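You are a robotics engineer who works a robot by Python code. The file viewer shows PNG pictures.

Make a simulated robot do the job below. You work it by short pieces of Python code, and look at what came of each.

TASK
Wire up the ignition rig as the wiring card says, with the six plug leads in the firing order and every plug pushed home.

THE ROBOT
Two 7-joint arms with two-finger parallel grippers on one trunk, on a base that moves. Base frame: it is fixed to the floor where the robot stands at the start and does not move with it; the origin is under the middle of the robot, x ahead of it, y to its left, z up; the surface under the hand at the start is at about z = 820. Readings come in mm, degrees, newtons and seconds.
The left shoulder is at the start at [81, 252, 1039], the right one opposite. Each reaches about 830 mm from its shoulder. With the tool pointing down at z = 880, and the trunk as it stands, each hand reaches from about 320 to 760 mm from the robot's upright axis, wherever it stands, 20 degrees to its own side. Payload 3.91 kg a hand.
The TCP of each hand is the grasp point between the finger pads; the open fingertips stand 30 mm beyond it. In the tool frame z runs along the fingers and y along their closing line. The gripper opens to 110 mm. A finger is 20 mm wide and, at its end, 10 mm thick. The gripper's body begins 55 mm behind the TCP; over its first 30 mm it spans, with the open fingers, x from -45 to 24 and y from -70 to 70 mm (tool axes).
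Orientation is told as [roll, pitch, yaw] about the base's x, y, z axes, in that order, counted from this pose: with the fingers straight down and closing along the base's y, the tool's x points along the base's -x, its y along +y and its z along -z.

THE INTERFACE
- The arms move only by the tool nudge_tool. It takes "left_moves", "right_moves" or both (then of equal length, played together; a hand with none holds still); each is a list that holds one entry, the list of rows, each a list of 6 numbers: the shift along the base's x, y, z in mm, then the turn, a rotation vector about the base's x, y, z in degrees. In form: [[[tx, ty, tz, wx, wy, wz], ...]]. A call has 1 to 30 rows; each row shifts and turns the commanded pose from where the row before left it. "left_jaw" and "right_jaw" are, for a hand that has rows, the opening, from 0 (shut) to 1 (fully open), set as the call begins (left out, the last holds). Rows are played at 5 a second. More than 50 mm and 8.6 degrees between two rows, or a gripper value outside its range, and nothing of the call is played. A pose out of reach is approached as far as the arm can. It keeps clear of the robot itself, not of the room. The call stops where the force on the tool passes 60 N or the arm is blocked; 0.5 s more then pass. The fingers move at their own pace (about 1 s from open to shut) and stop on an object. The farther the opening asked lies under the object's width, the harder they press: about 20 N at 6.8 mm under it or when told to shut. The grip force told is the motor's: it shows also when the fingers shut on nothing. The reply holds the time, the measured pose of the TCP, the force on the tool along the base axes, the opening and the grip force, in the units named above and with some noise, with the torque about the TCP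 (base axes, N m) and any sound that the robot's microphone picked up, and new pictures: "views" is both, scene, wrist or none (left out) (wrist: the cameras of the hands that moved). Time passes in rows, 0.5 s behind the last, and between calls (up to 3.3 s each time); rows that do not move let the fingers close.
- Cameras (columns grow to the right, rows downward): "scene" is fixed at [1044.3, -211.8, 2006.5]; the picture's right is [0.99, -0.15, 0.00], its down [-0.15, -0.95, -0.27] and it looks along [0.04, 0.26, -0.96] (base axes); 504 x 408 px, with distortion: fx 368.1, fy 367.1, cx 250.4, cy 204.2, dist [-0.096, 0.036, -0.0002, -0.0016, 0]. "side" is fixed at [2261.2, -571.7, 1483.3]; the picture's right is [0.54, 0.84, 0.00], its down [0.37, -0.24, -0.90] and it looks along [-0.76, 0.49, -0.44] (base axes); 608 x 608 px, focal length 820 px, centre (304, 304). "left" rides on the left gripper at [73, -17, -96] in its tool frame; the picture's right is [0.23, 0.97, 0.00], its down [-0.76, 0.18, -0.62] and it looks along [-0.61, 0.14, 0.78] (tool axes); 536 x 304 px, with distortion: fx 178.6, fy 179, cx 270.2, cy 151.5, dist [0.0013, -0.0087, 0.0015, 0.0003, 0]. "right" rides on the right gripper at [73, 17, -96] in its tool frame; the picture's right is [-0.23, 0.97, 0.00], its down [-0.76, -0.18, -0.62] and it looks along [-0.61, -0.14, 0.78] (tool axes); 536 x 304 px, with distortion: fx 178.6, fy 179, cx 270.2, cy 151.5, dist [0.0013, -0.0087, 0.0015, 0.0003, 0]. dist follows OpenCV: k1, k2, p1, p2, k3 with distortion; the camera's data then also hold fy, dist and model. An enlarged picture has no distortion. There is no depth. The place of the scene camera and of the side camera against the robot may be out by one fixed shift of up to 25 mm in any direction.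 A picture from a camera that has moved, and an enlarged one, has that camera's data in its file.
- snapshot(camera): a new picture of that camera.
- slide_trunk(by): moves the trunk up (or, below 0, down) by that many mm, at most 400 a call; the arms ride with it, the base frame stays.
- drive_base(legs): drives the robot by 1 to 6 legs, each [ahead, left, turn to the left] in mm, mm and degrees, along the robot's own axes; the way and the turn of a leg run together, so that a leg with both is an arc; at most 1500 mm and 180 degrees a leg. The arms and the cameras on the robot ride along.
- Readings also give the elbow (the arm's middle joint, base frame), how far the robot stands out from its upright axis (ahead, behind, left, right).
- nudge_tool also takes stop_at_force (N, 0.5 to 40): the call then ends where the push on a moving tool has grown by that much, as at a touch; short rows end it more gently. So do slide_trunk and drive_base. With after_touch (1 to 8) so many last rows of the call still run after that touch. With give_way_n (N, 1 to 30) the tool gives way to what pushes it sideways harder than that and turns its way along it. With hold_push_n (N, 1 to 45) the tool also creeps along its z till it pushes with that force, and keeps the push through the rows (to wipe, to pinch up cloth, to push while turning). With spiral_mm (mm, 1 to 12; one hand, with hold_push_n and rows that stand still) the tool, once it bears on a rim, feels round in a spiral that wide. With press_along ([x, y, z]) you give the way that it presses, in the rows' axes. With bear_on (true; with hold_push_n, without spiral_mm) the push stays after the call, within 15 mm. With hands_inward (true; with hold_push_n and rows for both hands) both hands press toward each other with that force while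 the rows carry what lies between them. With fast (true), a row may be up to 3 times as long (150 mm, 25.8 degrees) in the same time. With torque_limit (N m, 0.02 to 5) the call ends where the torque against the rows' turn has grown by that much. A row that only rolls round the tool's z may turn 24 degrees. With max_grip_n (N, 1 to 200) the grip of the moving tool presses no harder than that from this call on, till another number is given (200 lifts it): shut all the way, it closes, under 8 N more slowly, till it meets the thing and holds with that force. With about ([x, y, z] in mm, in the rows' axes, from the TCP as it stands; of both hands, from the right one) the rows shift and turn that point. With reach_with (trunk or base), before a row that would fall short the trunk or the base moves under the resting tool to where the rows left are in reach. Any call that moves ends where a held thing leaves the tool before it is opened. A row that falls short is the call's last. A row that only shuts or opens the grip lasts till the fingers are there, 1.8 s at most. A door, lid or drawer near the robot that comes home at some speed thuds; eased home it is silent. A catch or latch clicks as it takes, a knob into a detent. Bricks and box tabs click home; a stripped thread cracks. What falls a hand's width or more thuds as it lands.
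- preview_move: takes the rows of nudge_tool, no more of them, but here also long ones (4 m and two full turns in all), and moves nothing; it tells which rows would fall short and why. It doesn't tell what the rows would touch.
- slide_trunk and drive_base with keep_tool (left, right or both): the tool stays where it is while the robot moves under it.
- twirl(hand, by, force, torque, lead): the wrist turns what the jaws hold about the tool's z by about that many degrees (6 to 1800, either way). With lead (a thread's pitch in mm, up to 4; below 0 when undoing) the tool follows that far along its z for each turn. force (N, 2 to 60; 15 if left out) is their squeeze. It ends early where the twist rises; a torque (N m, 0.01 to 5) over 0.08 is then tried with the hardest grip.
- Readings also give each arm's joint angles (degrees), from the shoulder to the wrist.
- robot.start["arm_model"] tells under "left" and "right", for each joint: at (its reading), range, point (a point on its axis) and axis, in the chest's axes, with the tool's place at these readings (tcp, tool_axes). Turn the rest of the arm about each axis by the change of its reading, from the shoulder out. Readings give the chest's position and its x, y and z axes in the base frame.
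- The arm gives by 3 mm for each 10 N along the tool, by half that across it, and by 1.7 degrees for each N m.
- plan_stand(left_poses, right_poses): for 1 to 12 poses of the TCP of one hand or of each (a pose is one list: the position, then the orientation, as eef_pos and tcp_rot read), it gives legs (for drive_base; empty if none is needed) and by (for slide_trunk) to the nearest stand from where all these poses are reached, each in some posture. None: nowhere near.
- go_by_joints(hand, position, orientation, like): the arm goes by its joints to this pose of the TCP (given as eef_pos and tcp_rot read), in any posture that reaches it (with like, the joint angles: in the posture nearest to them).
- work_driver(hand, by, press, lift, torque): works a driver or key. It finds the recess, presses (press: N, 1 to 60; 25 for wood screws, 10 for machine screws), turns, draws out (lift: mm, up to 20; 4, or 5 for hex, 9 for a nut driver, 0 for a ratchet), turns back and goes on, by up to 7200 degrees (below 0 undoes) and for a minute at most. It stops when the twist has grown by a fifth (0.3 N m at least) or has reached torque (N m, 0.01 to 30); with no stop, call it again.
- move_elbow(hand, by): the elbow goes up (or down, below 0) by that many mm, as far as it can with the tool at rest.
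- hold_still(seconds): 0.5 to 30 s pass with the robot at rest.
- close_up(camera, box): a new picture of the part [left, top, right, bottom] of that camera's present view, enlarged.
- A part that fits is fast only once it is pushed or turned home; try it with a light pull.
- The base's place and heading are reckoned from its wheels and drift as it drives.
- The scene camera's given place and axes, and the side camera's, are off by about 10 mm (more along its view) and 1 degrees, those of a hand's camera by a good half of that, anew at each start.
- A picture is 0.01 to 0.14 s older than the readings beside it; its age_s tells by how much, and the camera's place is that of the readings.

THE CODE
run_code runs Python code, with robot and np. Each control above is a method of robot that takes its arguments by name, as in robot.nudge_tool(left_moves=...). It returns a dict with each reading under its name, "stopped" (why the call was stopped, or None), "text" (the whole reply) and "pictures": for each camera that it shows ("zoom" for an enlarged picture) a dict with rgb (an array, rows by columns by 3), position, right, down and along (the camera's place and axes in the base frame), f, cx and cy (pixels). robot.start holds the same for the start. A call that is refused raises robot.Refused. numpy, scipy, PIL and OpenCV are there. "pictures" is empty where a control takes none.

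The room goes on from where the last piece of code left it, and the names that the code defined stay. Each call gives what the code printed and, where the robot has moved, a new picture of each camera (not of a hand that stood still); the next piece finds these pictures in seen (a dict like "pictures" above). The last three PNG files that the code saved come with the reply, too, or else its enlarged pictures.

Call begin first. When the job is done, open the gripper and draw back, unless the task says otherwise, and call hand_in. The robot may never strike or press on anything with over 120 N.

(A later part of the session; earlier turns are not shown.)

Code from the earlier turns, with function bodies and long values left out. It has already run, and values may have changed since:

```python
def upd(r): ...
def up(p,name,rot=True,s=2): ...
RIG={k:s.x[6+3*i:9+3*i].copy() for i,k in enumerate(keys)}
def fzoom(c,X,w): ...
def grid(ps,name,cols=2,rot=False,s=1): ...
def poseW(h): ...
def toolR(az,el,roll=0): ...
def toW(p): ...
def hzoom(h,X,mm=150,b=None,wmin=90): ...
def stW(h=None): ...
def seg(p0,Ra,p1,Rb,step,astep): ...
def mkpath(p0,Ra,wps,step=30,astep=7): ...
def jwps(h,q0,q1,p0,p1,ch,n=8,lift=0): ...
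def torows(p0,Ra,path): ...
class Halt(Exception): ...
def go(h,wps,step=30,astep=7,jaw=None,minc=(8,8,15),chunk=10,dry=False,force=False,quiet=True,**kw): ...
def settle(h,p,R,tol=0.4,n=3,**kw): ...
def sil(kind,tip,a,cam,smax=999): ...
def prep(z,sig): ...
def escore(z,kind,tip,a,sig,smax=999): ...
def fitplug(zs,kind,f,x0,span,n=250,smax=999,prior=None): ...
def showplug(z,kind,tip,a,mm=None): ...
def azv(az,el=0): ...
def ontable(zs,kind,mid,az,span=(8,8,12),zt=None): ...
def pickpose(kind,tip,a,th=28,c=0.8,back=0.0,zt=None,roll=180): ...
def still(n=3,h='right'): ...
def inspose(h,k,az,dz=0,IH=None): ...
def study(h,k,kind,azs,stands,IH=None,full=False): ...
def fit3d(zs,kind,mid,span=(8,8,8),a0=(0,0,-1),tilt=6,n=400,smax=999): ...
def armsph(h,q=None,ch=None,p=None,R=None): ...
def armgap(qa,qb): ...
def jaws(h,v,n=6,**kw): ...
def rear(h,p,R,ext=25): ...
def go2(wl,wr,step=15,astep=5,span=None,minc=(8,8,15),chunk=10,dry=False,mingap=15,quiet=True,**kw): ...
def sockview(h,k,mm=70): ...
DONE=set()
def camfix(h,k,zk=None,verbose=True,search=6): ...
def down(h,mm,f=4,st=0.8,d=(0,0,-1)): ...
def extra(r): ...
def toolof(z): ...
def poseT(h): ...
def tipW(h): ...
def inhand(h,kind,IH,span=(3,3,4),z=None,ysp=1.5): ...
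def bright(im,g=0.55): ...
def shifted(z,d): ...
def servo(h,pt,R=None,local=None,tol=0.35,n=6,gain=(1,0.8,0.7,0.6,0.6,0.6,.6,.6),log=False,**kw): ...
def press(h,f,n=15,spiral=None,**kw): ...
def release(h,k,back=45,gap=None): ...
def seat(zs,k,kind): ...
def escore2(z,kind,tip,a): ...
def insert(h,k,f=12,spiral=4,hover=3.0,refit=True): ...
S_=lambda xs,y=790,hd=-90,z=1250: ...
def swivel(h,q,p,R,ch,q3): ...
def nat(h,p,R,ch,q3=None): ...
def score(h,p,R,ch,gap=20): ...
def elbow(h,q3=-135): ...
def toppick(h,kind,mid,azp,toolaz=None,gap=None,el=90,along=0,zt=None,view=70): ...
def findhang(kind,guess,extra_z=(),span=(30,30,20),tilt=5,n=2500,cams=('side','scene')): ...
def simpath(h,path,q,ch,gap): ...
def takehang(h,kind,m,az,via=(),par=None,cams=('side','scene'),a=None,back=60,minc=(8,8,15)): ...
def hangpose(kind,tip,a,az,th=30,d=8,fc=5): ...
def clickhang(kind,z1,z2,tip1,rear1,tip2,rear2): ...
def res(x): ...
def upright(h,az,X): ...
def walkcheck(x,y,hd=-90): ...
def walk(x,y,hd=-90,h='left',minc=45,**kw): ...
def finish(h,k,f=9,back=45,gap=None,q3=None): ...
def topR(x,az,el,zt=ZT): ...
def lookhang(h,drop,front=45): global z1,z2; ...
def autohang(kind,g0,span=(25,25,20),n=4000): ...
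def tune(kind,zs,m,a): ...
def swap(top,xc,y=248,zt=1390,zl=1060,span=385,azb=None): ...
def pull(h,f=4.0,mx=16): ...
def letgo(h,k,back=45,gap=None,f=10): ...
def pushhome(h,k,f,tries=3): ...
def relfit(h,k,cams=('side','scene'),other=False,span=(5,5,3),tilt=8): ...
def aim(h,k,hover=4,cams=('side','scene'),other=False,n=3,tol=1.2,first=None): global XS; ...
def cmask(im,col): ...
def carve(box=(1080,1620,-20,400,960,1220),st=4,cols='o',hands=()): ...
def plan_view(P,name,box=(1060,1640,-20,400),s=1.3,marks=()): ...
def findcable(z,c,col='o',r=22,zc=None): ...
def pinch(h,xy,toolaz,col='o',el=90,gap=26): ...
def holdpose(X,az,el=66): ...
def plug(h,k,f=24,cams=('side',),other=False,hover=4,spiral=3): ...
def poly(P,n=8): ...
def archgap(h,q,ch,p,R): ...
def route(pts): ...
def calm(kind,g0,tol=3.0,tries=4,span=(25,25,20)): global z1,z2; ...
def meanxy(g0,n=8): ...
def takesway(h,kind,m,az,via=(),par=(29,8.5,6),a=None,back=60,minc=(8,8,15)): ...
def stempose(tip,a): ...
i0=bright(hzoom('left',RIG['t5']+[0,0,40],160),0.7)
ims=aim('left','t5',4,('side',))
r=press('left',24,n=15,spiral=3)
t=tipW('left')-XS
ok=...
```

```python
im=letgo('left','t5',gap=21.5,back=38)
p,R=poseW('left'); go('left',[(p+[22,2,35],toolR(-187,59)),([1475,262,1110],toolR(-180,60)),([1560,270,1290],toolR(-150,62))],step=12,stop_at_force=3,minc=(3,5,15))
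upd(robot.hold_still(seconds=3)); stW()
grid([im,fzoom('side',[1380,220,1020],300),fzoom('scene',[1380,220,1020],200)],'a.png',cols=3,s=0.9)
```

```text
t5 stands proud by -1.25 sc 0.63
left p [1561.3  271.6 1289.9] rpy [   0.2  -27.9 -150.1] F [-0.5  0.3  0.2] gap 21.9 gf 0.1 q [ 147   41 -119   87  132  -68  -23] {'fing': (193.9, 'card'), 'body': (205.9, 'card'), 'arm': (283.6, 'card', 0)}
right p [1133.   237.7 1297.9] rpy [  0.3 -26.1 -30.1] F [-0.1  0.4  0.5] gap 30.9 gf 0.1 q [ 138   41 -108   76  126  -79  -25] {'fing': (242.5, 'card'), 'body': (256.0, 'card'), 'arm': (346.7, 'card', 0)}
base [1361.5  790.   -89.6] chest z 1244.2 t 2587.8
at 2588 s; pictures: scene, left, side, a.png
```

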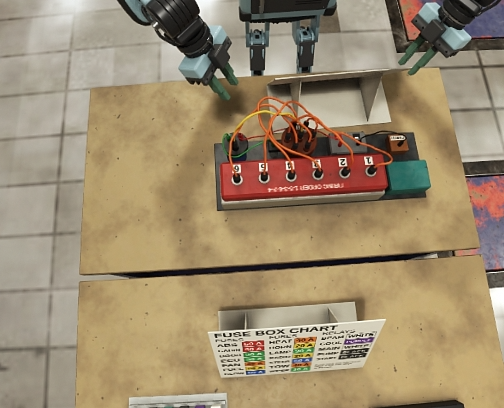

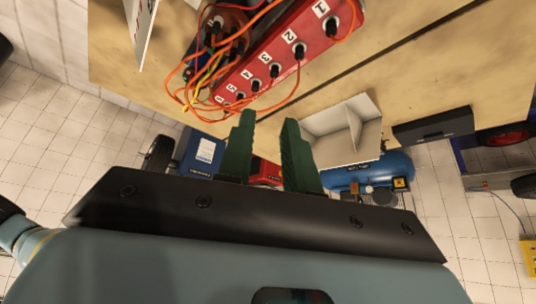

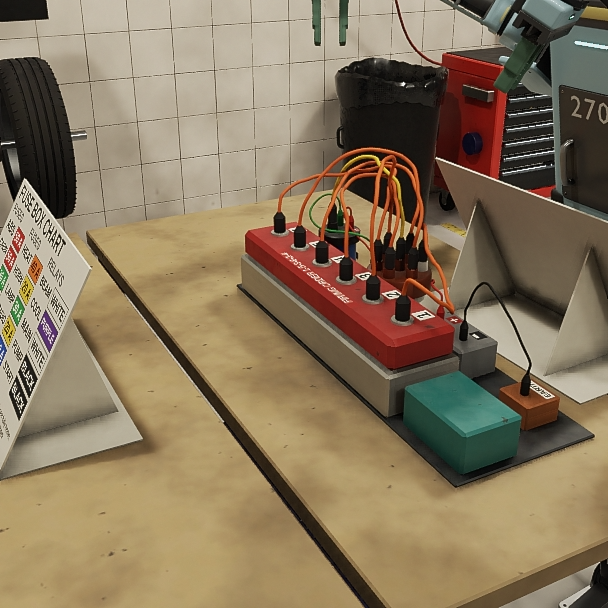

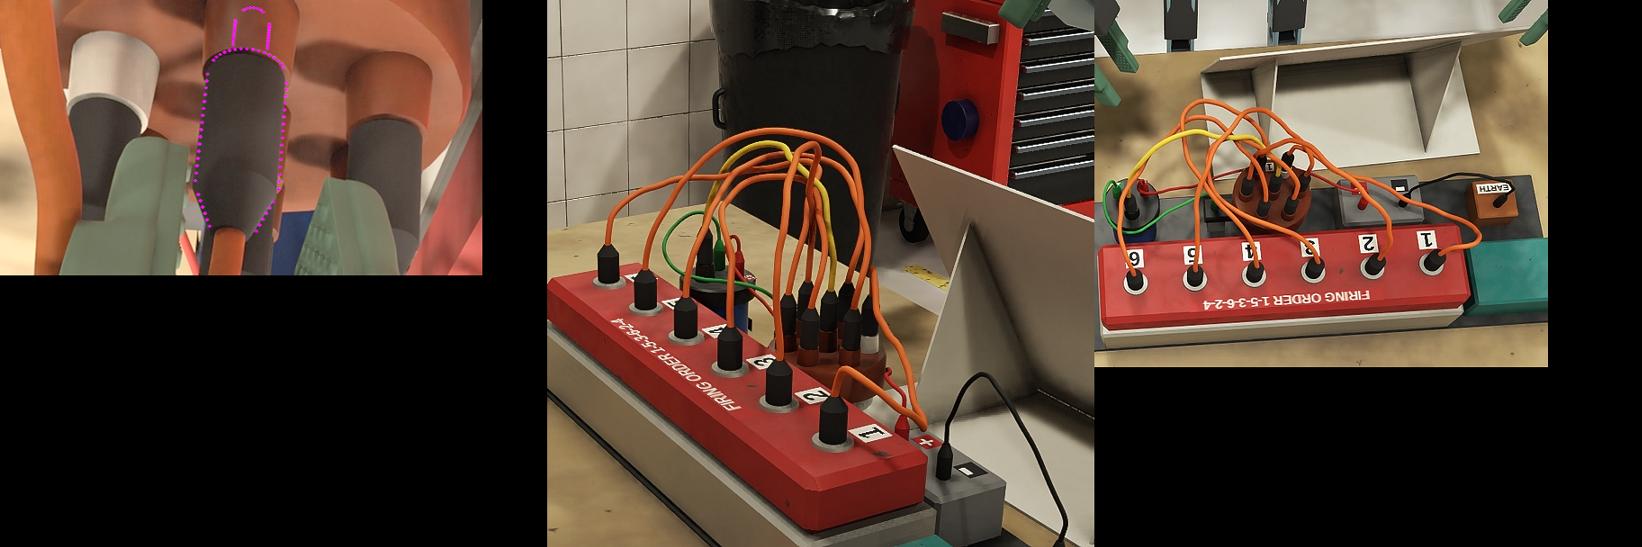

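```python
kinds={**{k:'h' for k in ('t1','t2','t3','t4','t5','t6','tc','ct')},**{'w%d'%i:'b' for i in range(1,7)},**{k:'s' for k in ('c1','c15','dist','sp','sm','earth')}}
print(sorted(DONE),len(DONE))
out=[]
for k,kind in kinds.items():
    z=fzoom('side',RIG[k]+[0,0,15],102); d,sc,ims=seat([z],k,kind); out.append('%s %.1f(%.2f)'%(k,d,sc))
print(out)
c=lambda X,w=102:bright(fzoom('side',X,w)['rgb'][120:488],0.75)
grid([c([1338,259,955]),c([1137,255,950]),c([1215,133,960],120),c([1455,130,960],150),c([1500,247,900]),c([1677,252,885])],'a.png',cols=3,s=0.9)
```

```text
['c1', 'c15', 'ct', 'dist', 'earth', 'sm', 'sp', 't1', 't2', 't3', 't4', 't5', 't6', 'tc', 'w1', 'w2', 'w3', 'w4', 'w5', 'w6'] 20
['t1 -1.0(0.47)', 't2 1.5(0.31)', 't3 -1.2(0.39)', 't4 0.5(0.30)', 't5 -1.5(0.40)', 't6 0.5(0.37)', 'tc -0.5(0.37)', 'ct 1.0(0.71)', 'w1 0.2(0.78)', 'w2 -0.5(0.90)', 'w3 -0.5(0.90)', 'w4 -0.2(0.92)', 'w5 -0.5(0.96)', 'w6 -0.5(0.99)', 'c1 -0.8(0.76)', 'c15 1.2(0.56)', 'dist -2.2(0.34)', 'sp -2.8(0.38)', 'sm -1.8(0.49)', 'earth -0.5(0.46)']
at 2588 s; pictures: a.png
```

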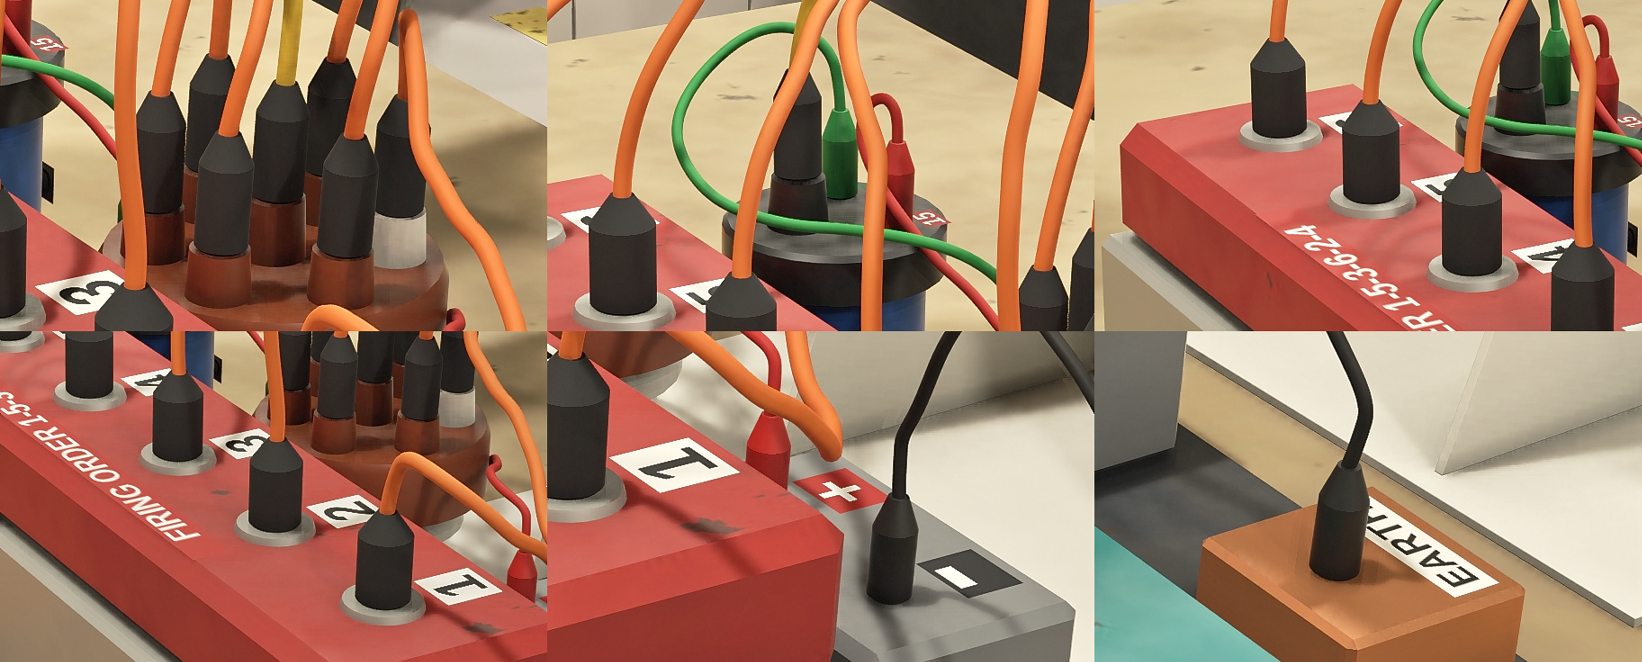

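```python
go('right',[([1150,400,1230],toolR(-40,60)),([1165,385,1090],toolR(-42,62))],step=20,stop_at_force=4)
go('left',[([1560,275,1130],toolR(-172,66))],step=20,stop_at_force=4)
ims=[bright(hzoom('right',RIG['dist']+[0,0,12],110),0.6),bright(hzoom('right',[1315,275,955],130),0.6),bright(hzoom('right',[1137,262,950],150),0.6),bright(hzoom('left',RIG['sp']+[0,0,12],120),0.6),bright(hzoom('left',[1355,262,955],150),0.6),fzoom('scene',RIG['sp'],84)]
grid(ims,'a.png',cols=3,s=0.95)
for h,ks in (('right',('dist','t2','t4','c15','c1')),('left',('sp','t1','t5','t3'))):
    for k in ks:
        try:
            Xs,_=camfix(h,k,verbose=False); d,sc,_=seat([shifted(hzoom(h,Xs+[0,0,15],100),RIG[k]-Xs)],k,kinds[k]); print(k,d,'%.2f'%sc,end=' | ')
        except Exception as e: print(k,'not in view',end=' | ')
```

```text
dist 0.25 0.62 | t2 -1.0 0.50 | t4 -1.75 0.36 | c15 0.0 0.63 | c1 0.25 0.68 | sp 0.5 0.68 | t1 -1.0 0.59 | t5 -2.25 0.40 | t3 -2.0 0.38 |
at 2609 s; pictures: scene, right, left, side, a.png
```

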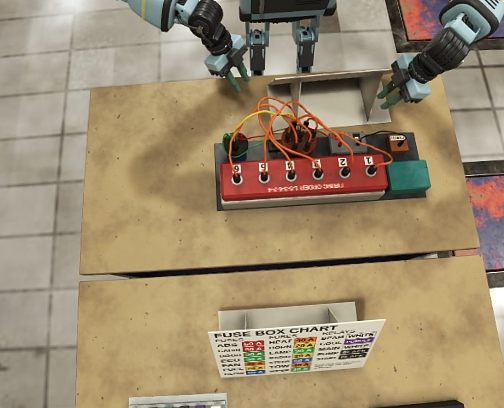

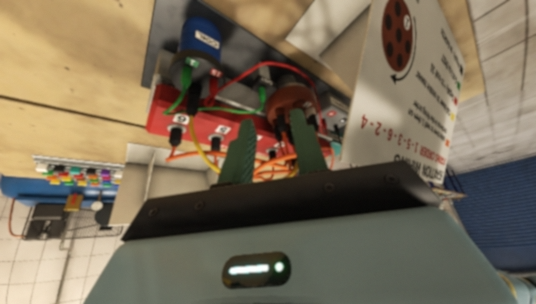

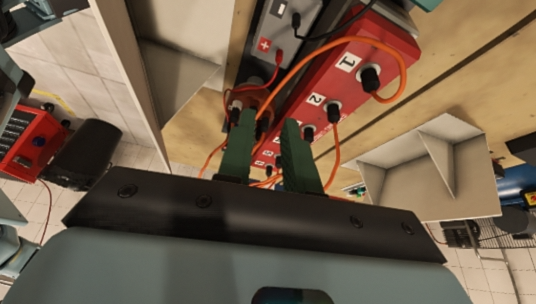

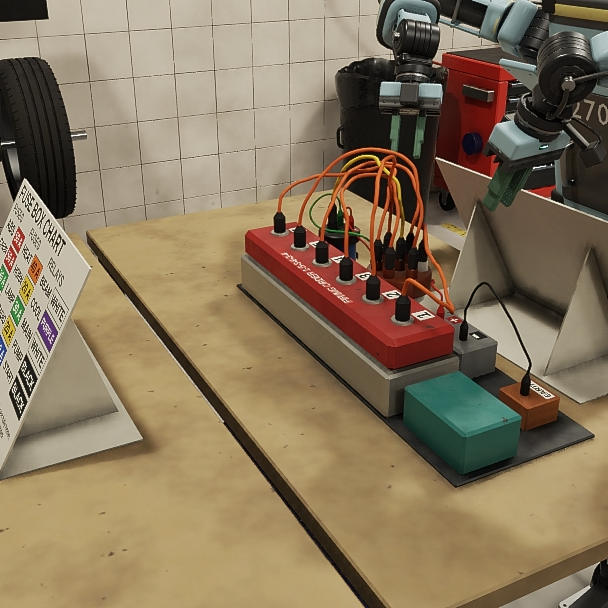

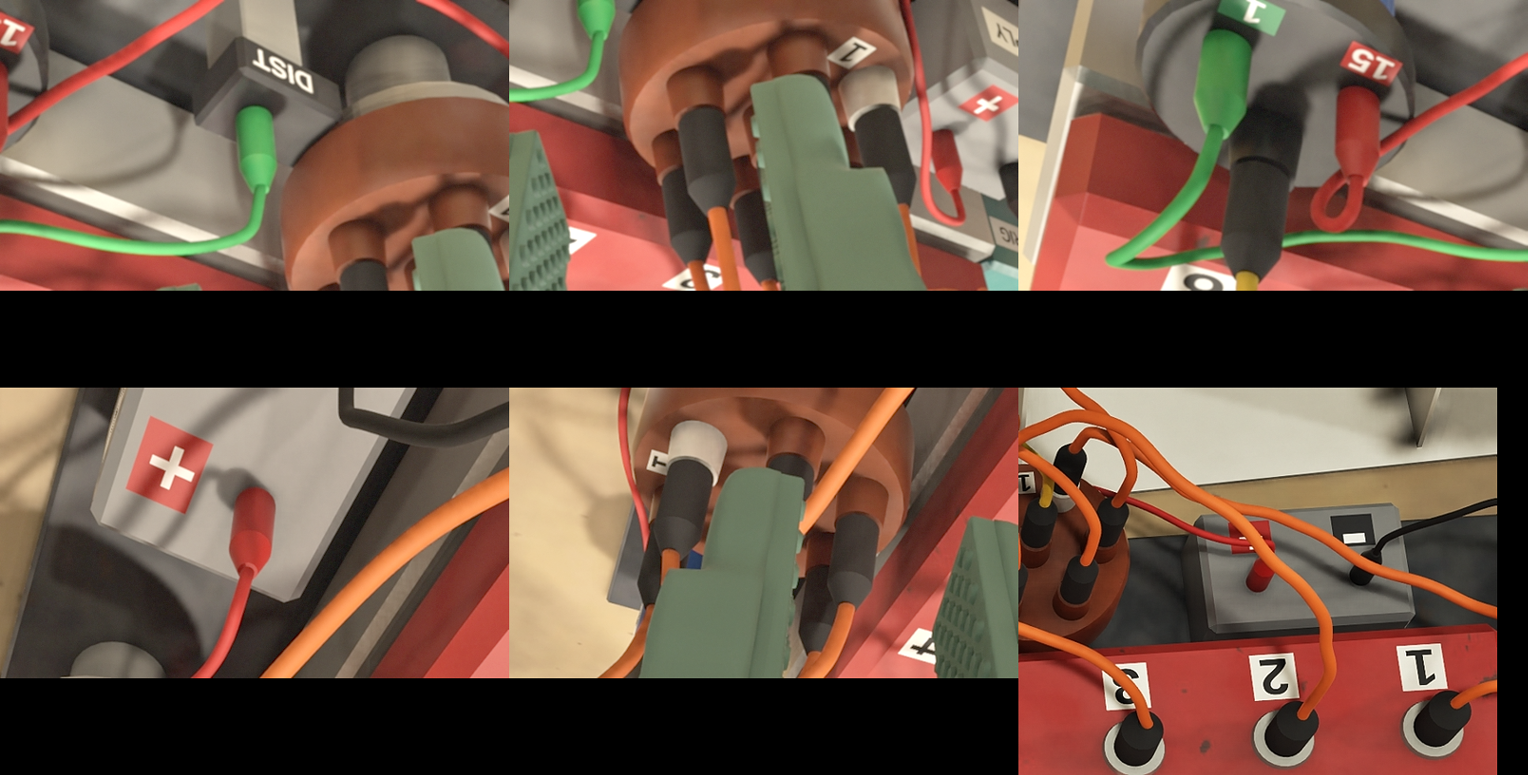

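```python
go2([([1560,275,1290],toolR(-140,64))],[([1160,370,1200],toolR(-42,62))],step=20)
go2([([1560,285,1310],toolR(-100,64))],[([1160,290,1310],toolR(-70,64))],step=20)
jaws('left',1.0); jaws('right',1.0)
route([(1330,1200,-90)])
p,R=poseW('left'); go('left',[([1490,700,1130],toolR(-90,62))],step=22,stop_at_force=4)
z=hzoom('left',[1477,440,955],520); up(z,'a.png',rot=True,s=2)
stW()
```

```text
left p [1490.8  699.5 1131.2] rpy [ -0.2 -28.1 -90.2] F [-0.1 -0.1  0.9] gap 110.1 gf 0.1 q [ 142   32 -126  114   86  -58   78] {'fing': (264.2, 'card'), 'body': (281.8, 'card'), 'arm': (365.0, 'card', 0)}
right p [1132.8  697.2 1311.8] rpy [  0.  -25.6 -69.3] F [0.6 0.  1.3] gap 109.9 gf 0.0 q [ 153   41 -114   98  113  -74   32] {'fing': (383.2, 'sup1348'), 'body': (399.9, 'sup1348'), 'arm': (476.0, 'sup1348', 0)}
base [1326.2 1192.8  -89.2] chest z 1239.8 t 2629.4
at 2629 s; pictures: scene, right, left, side, a.png
```

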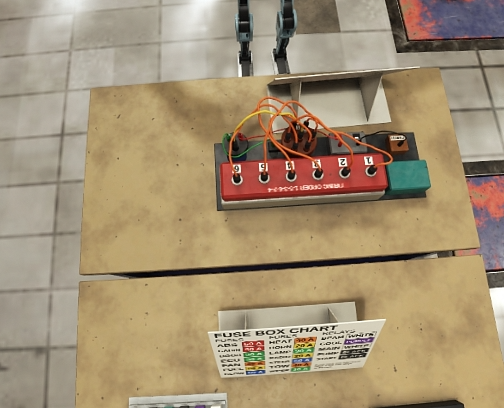

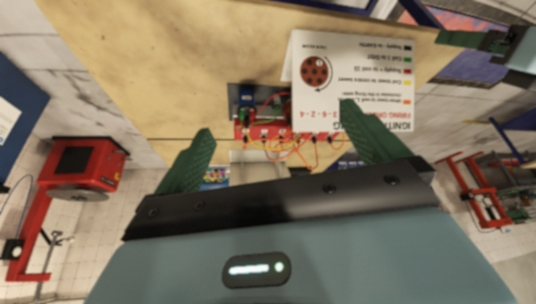

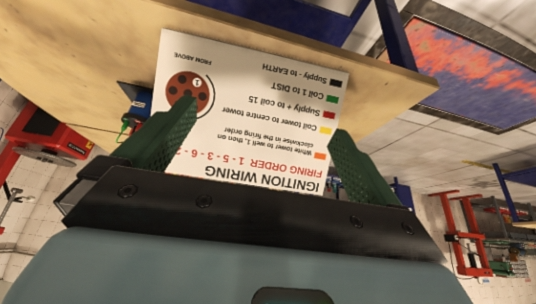

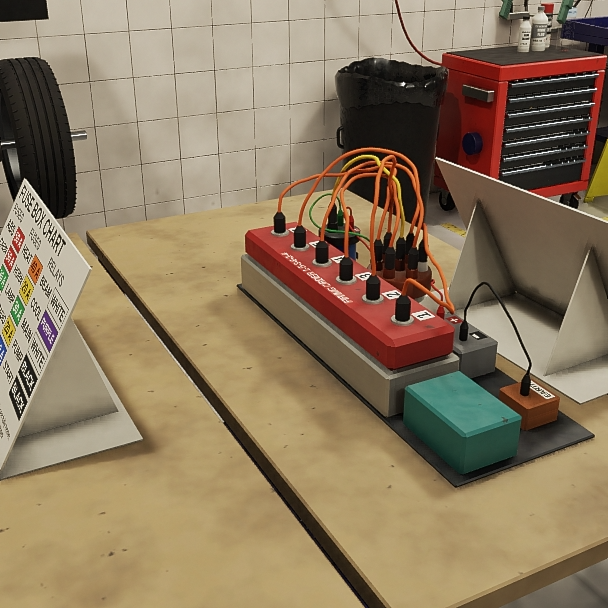

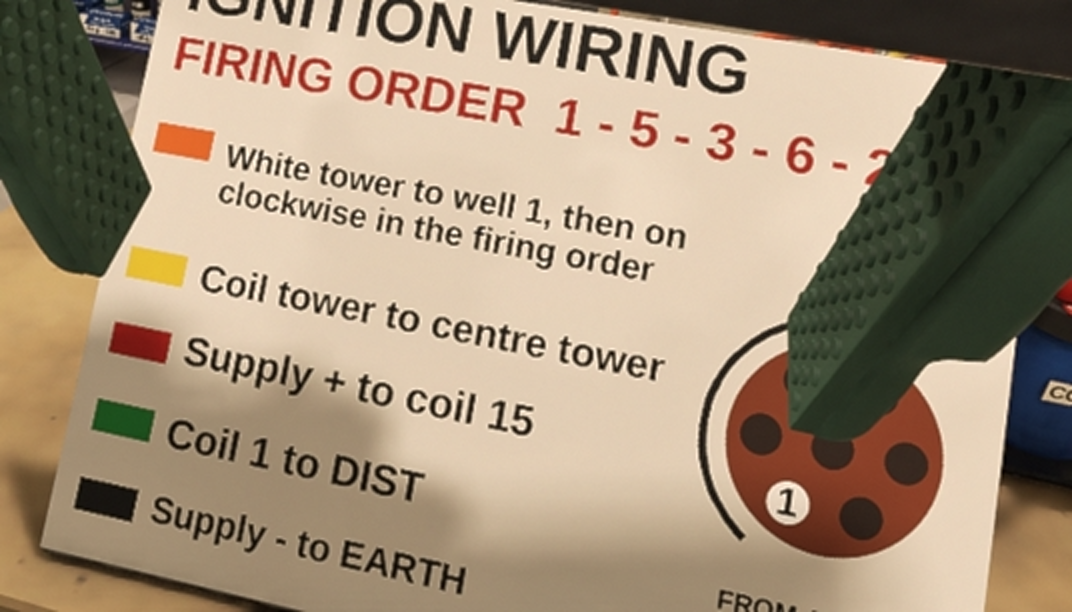

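Request:
hand_in()

```text
Handed in.
```

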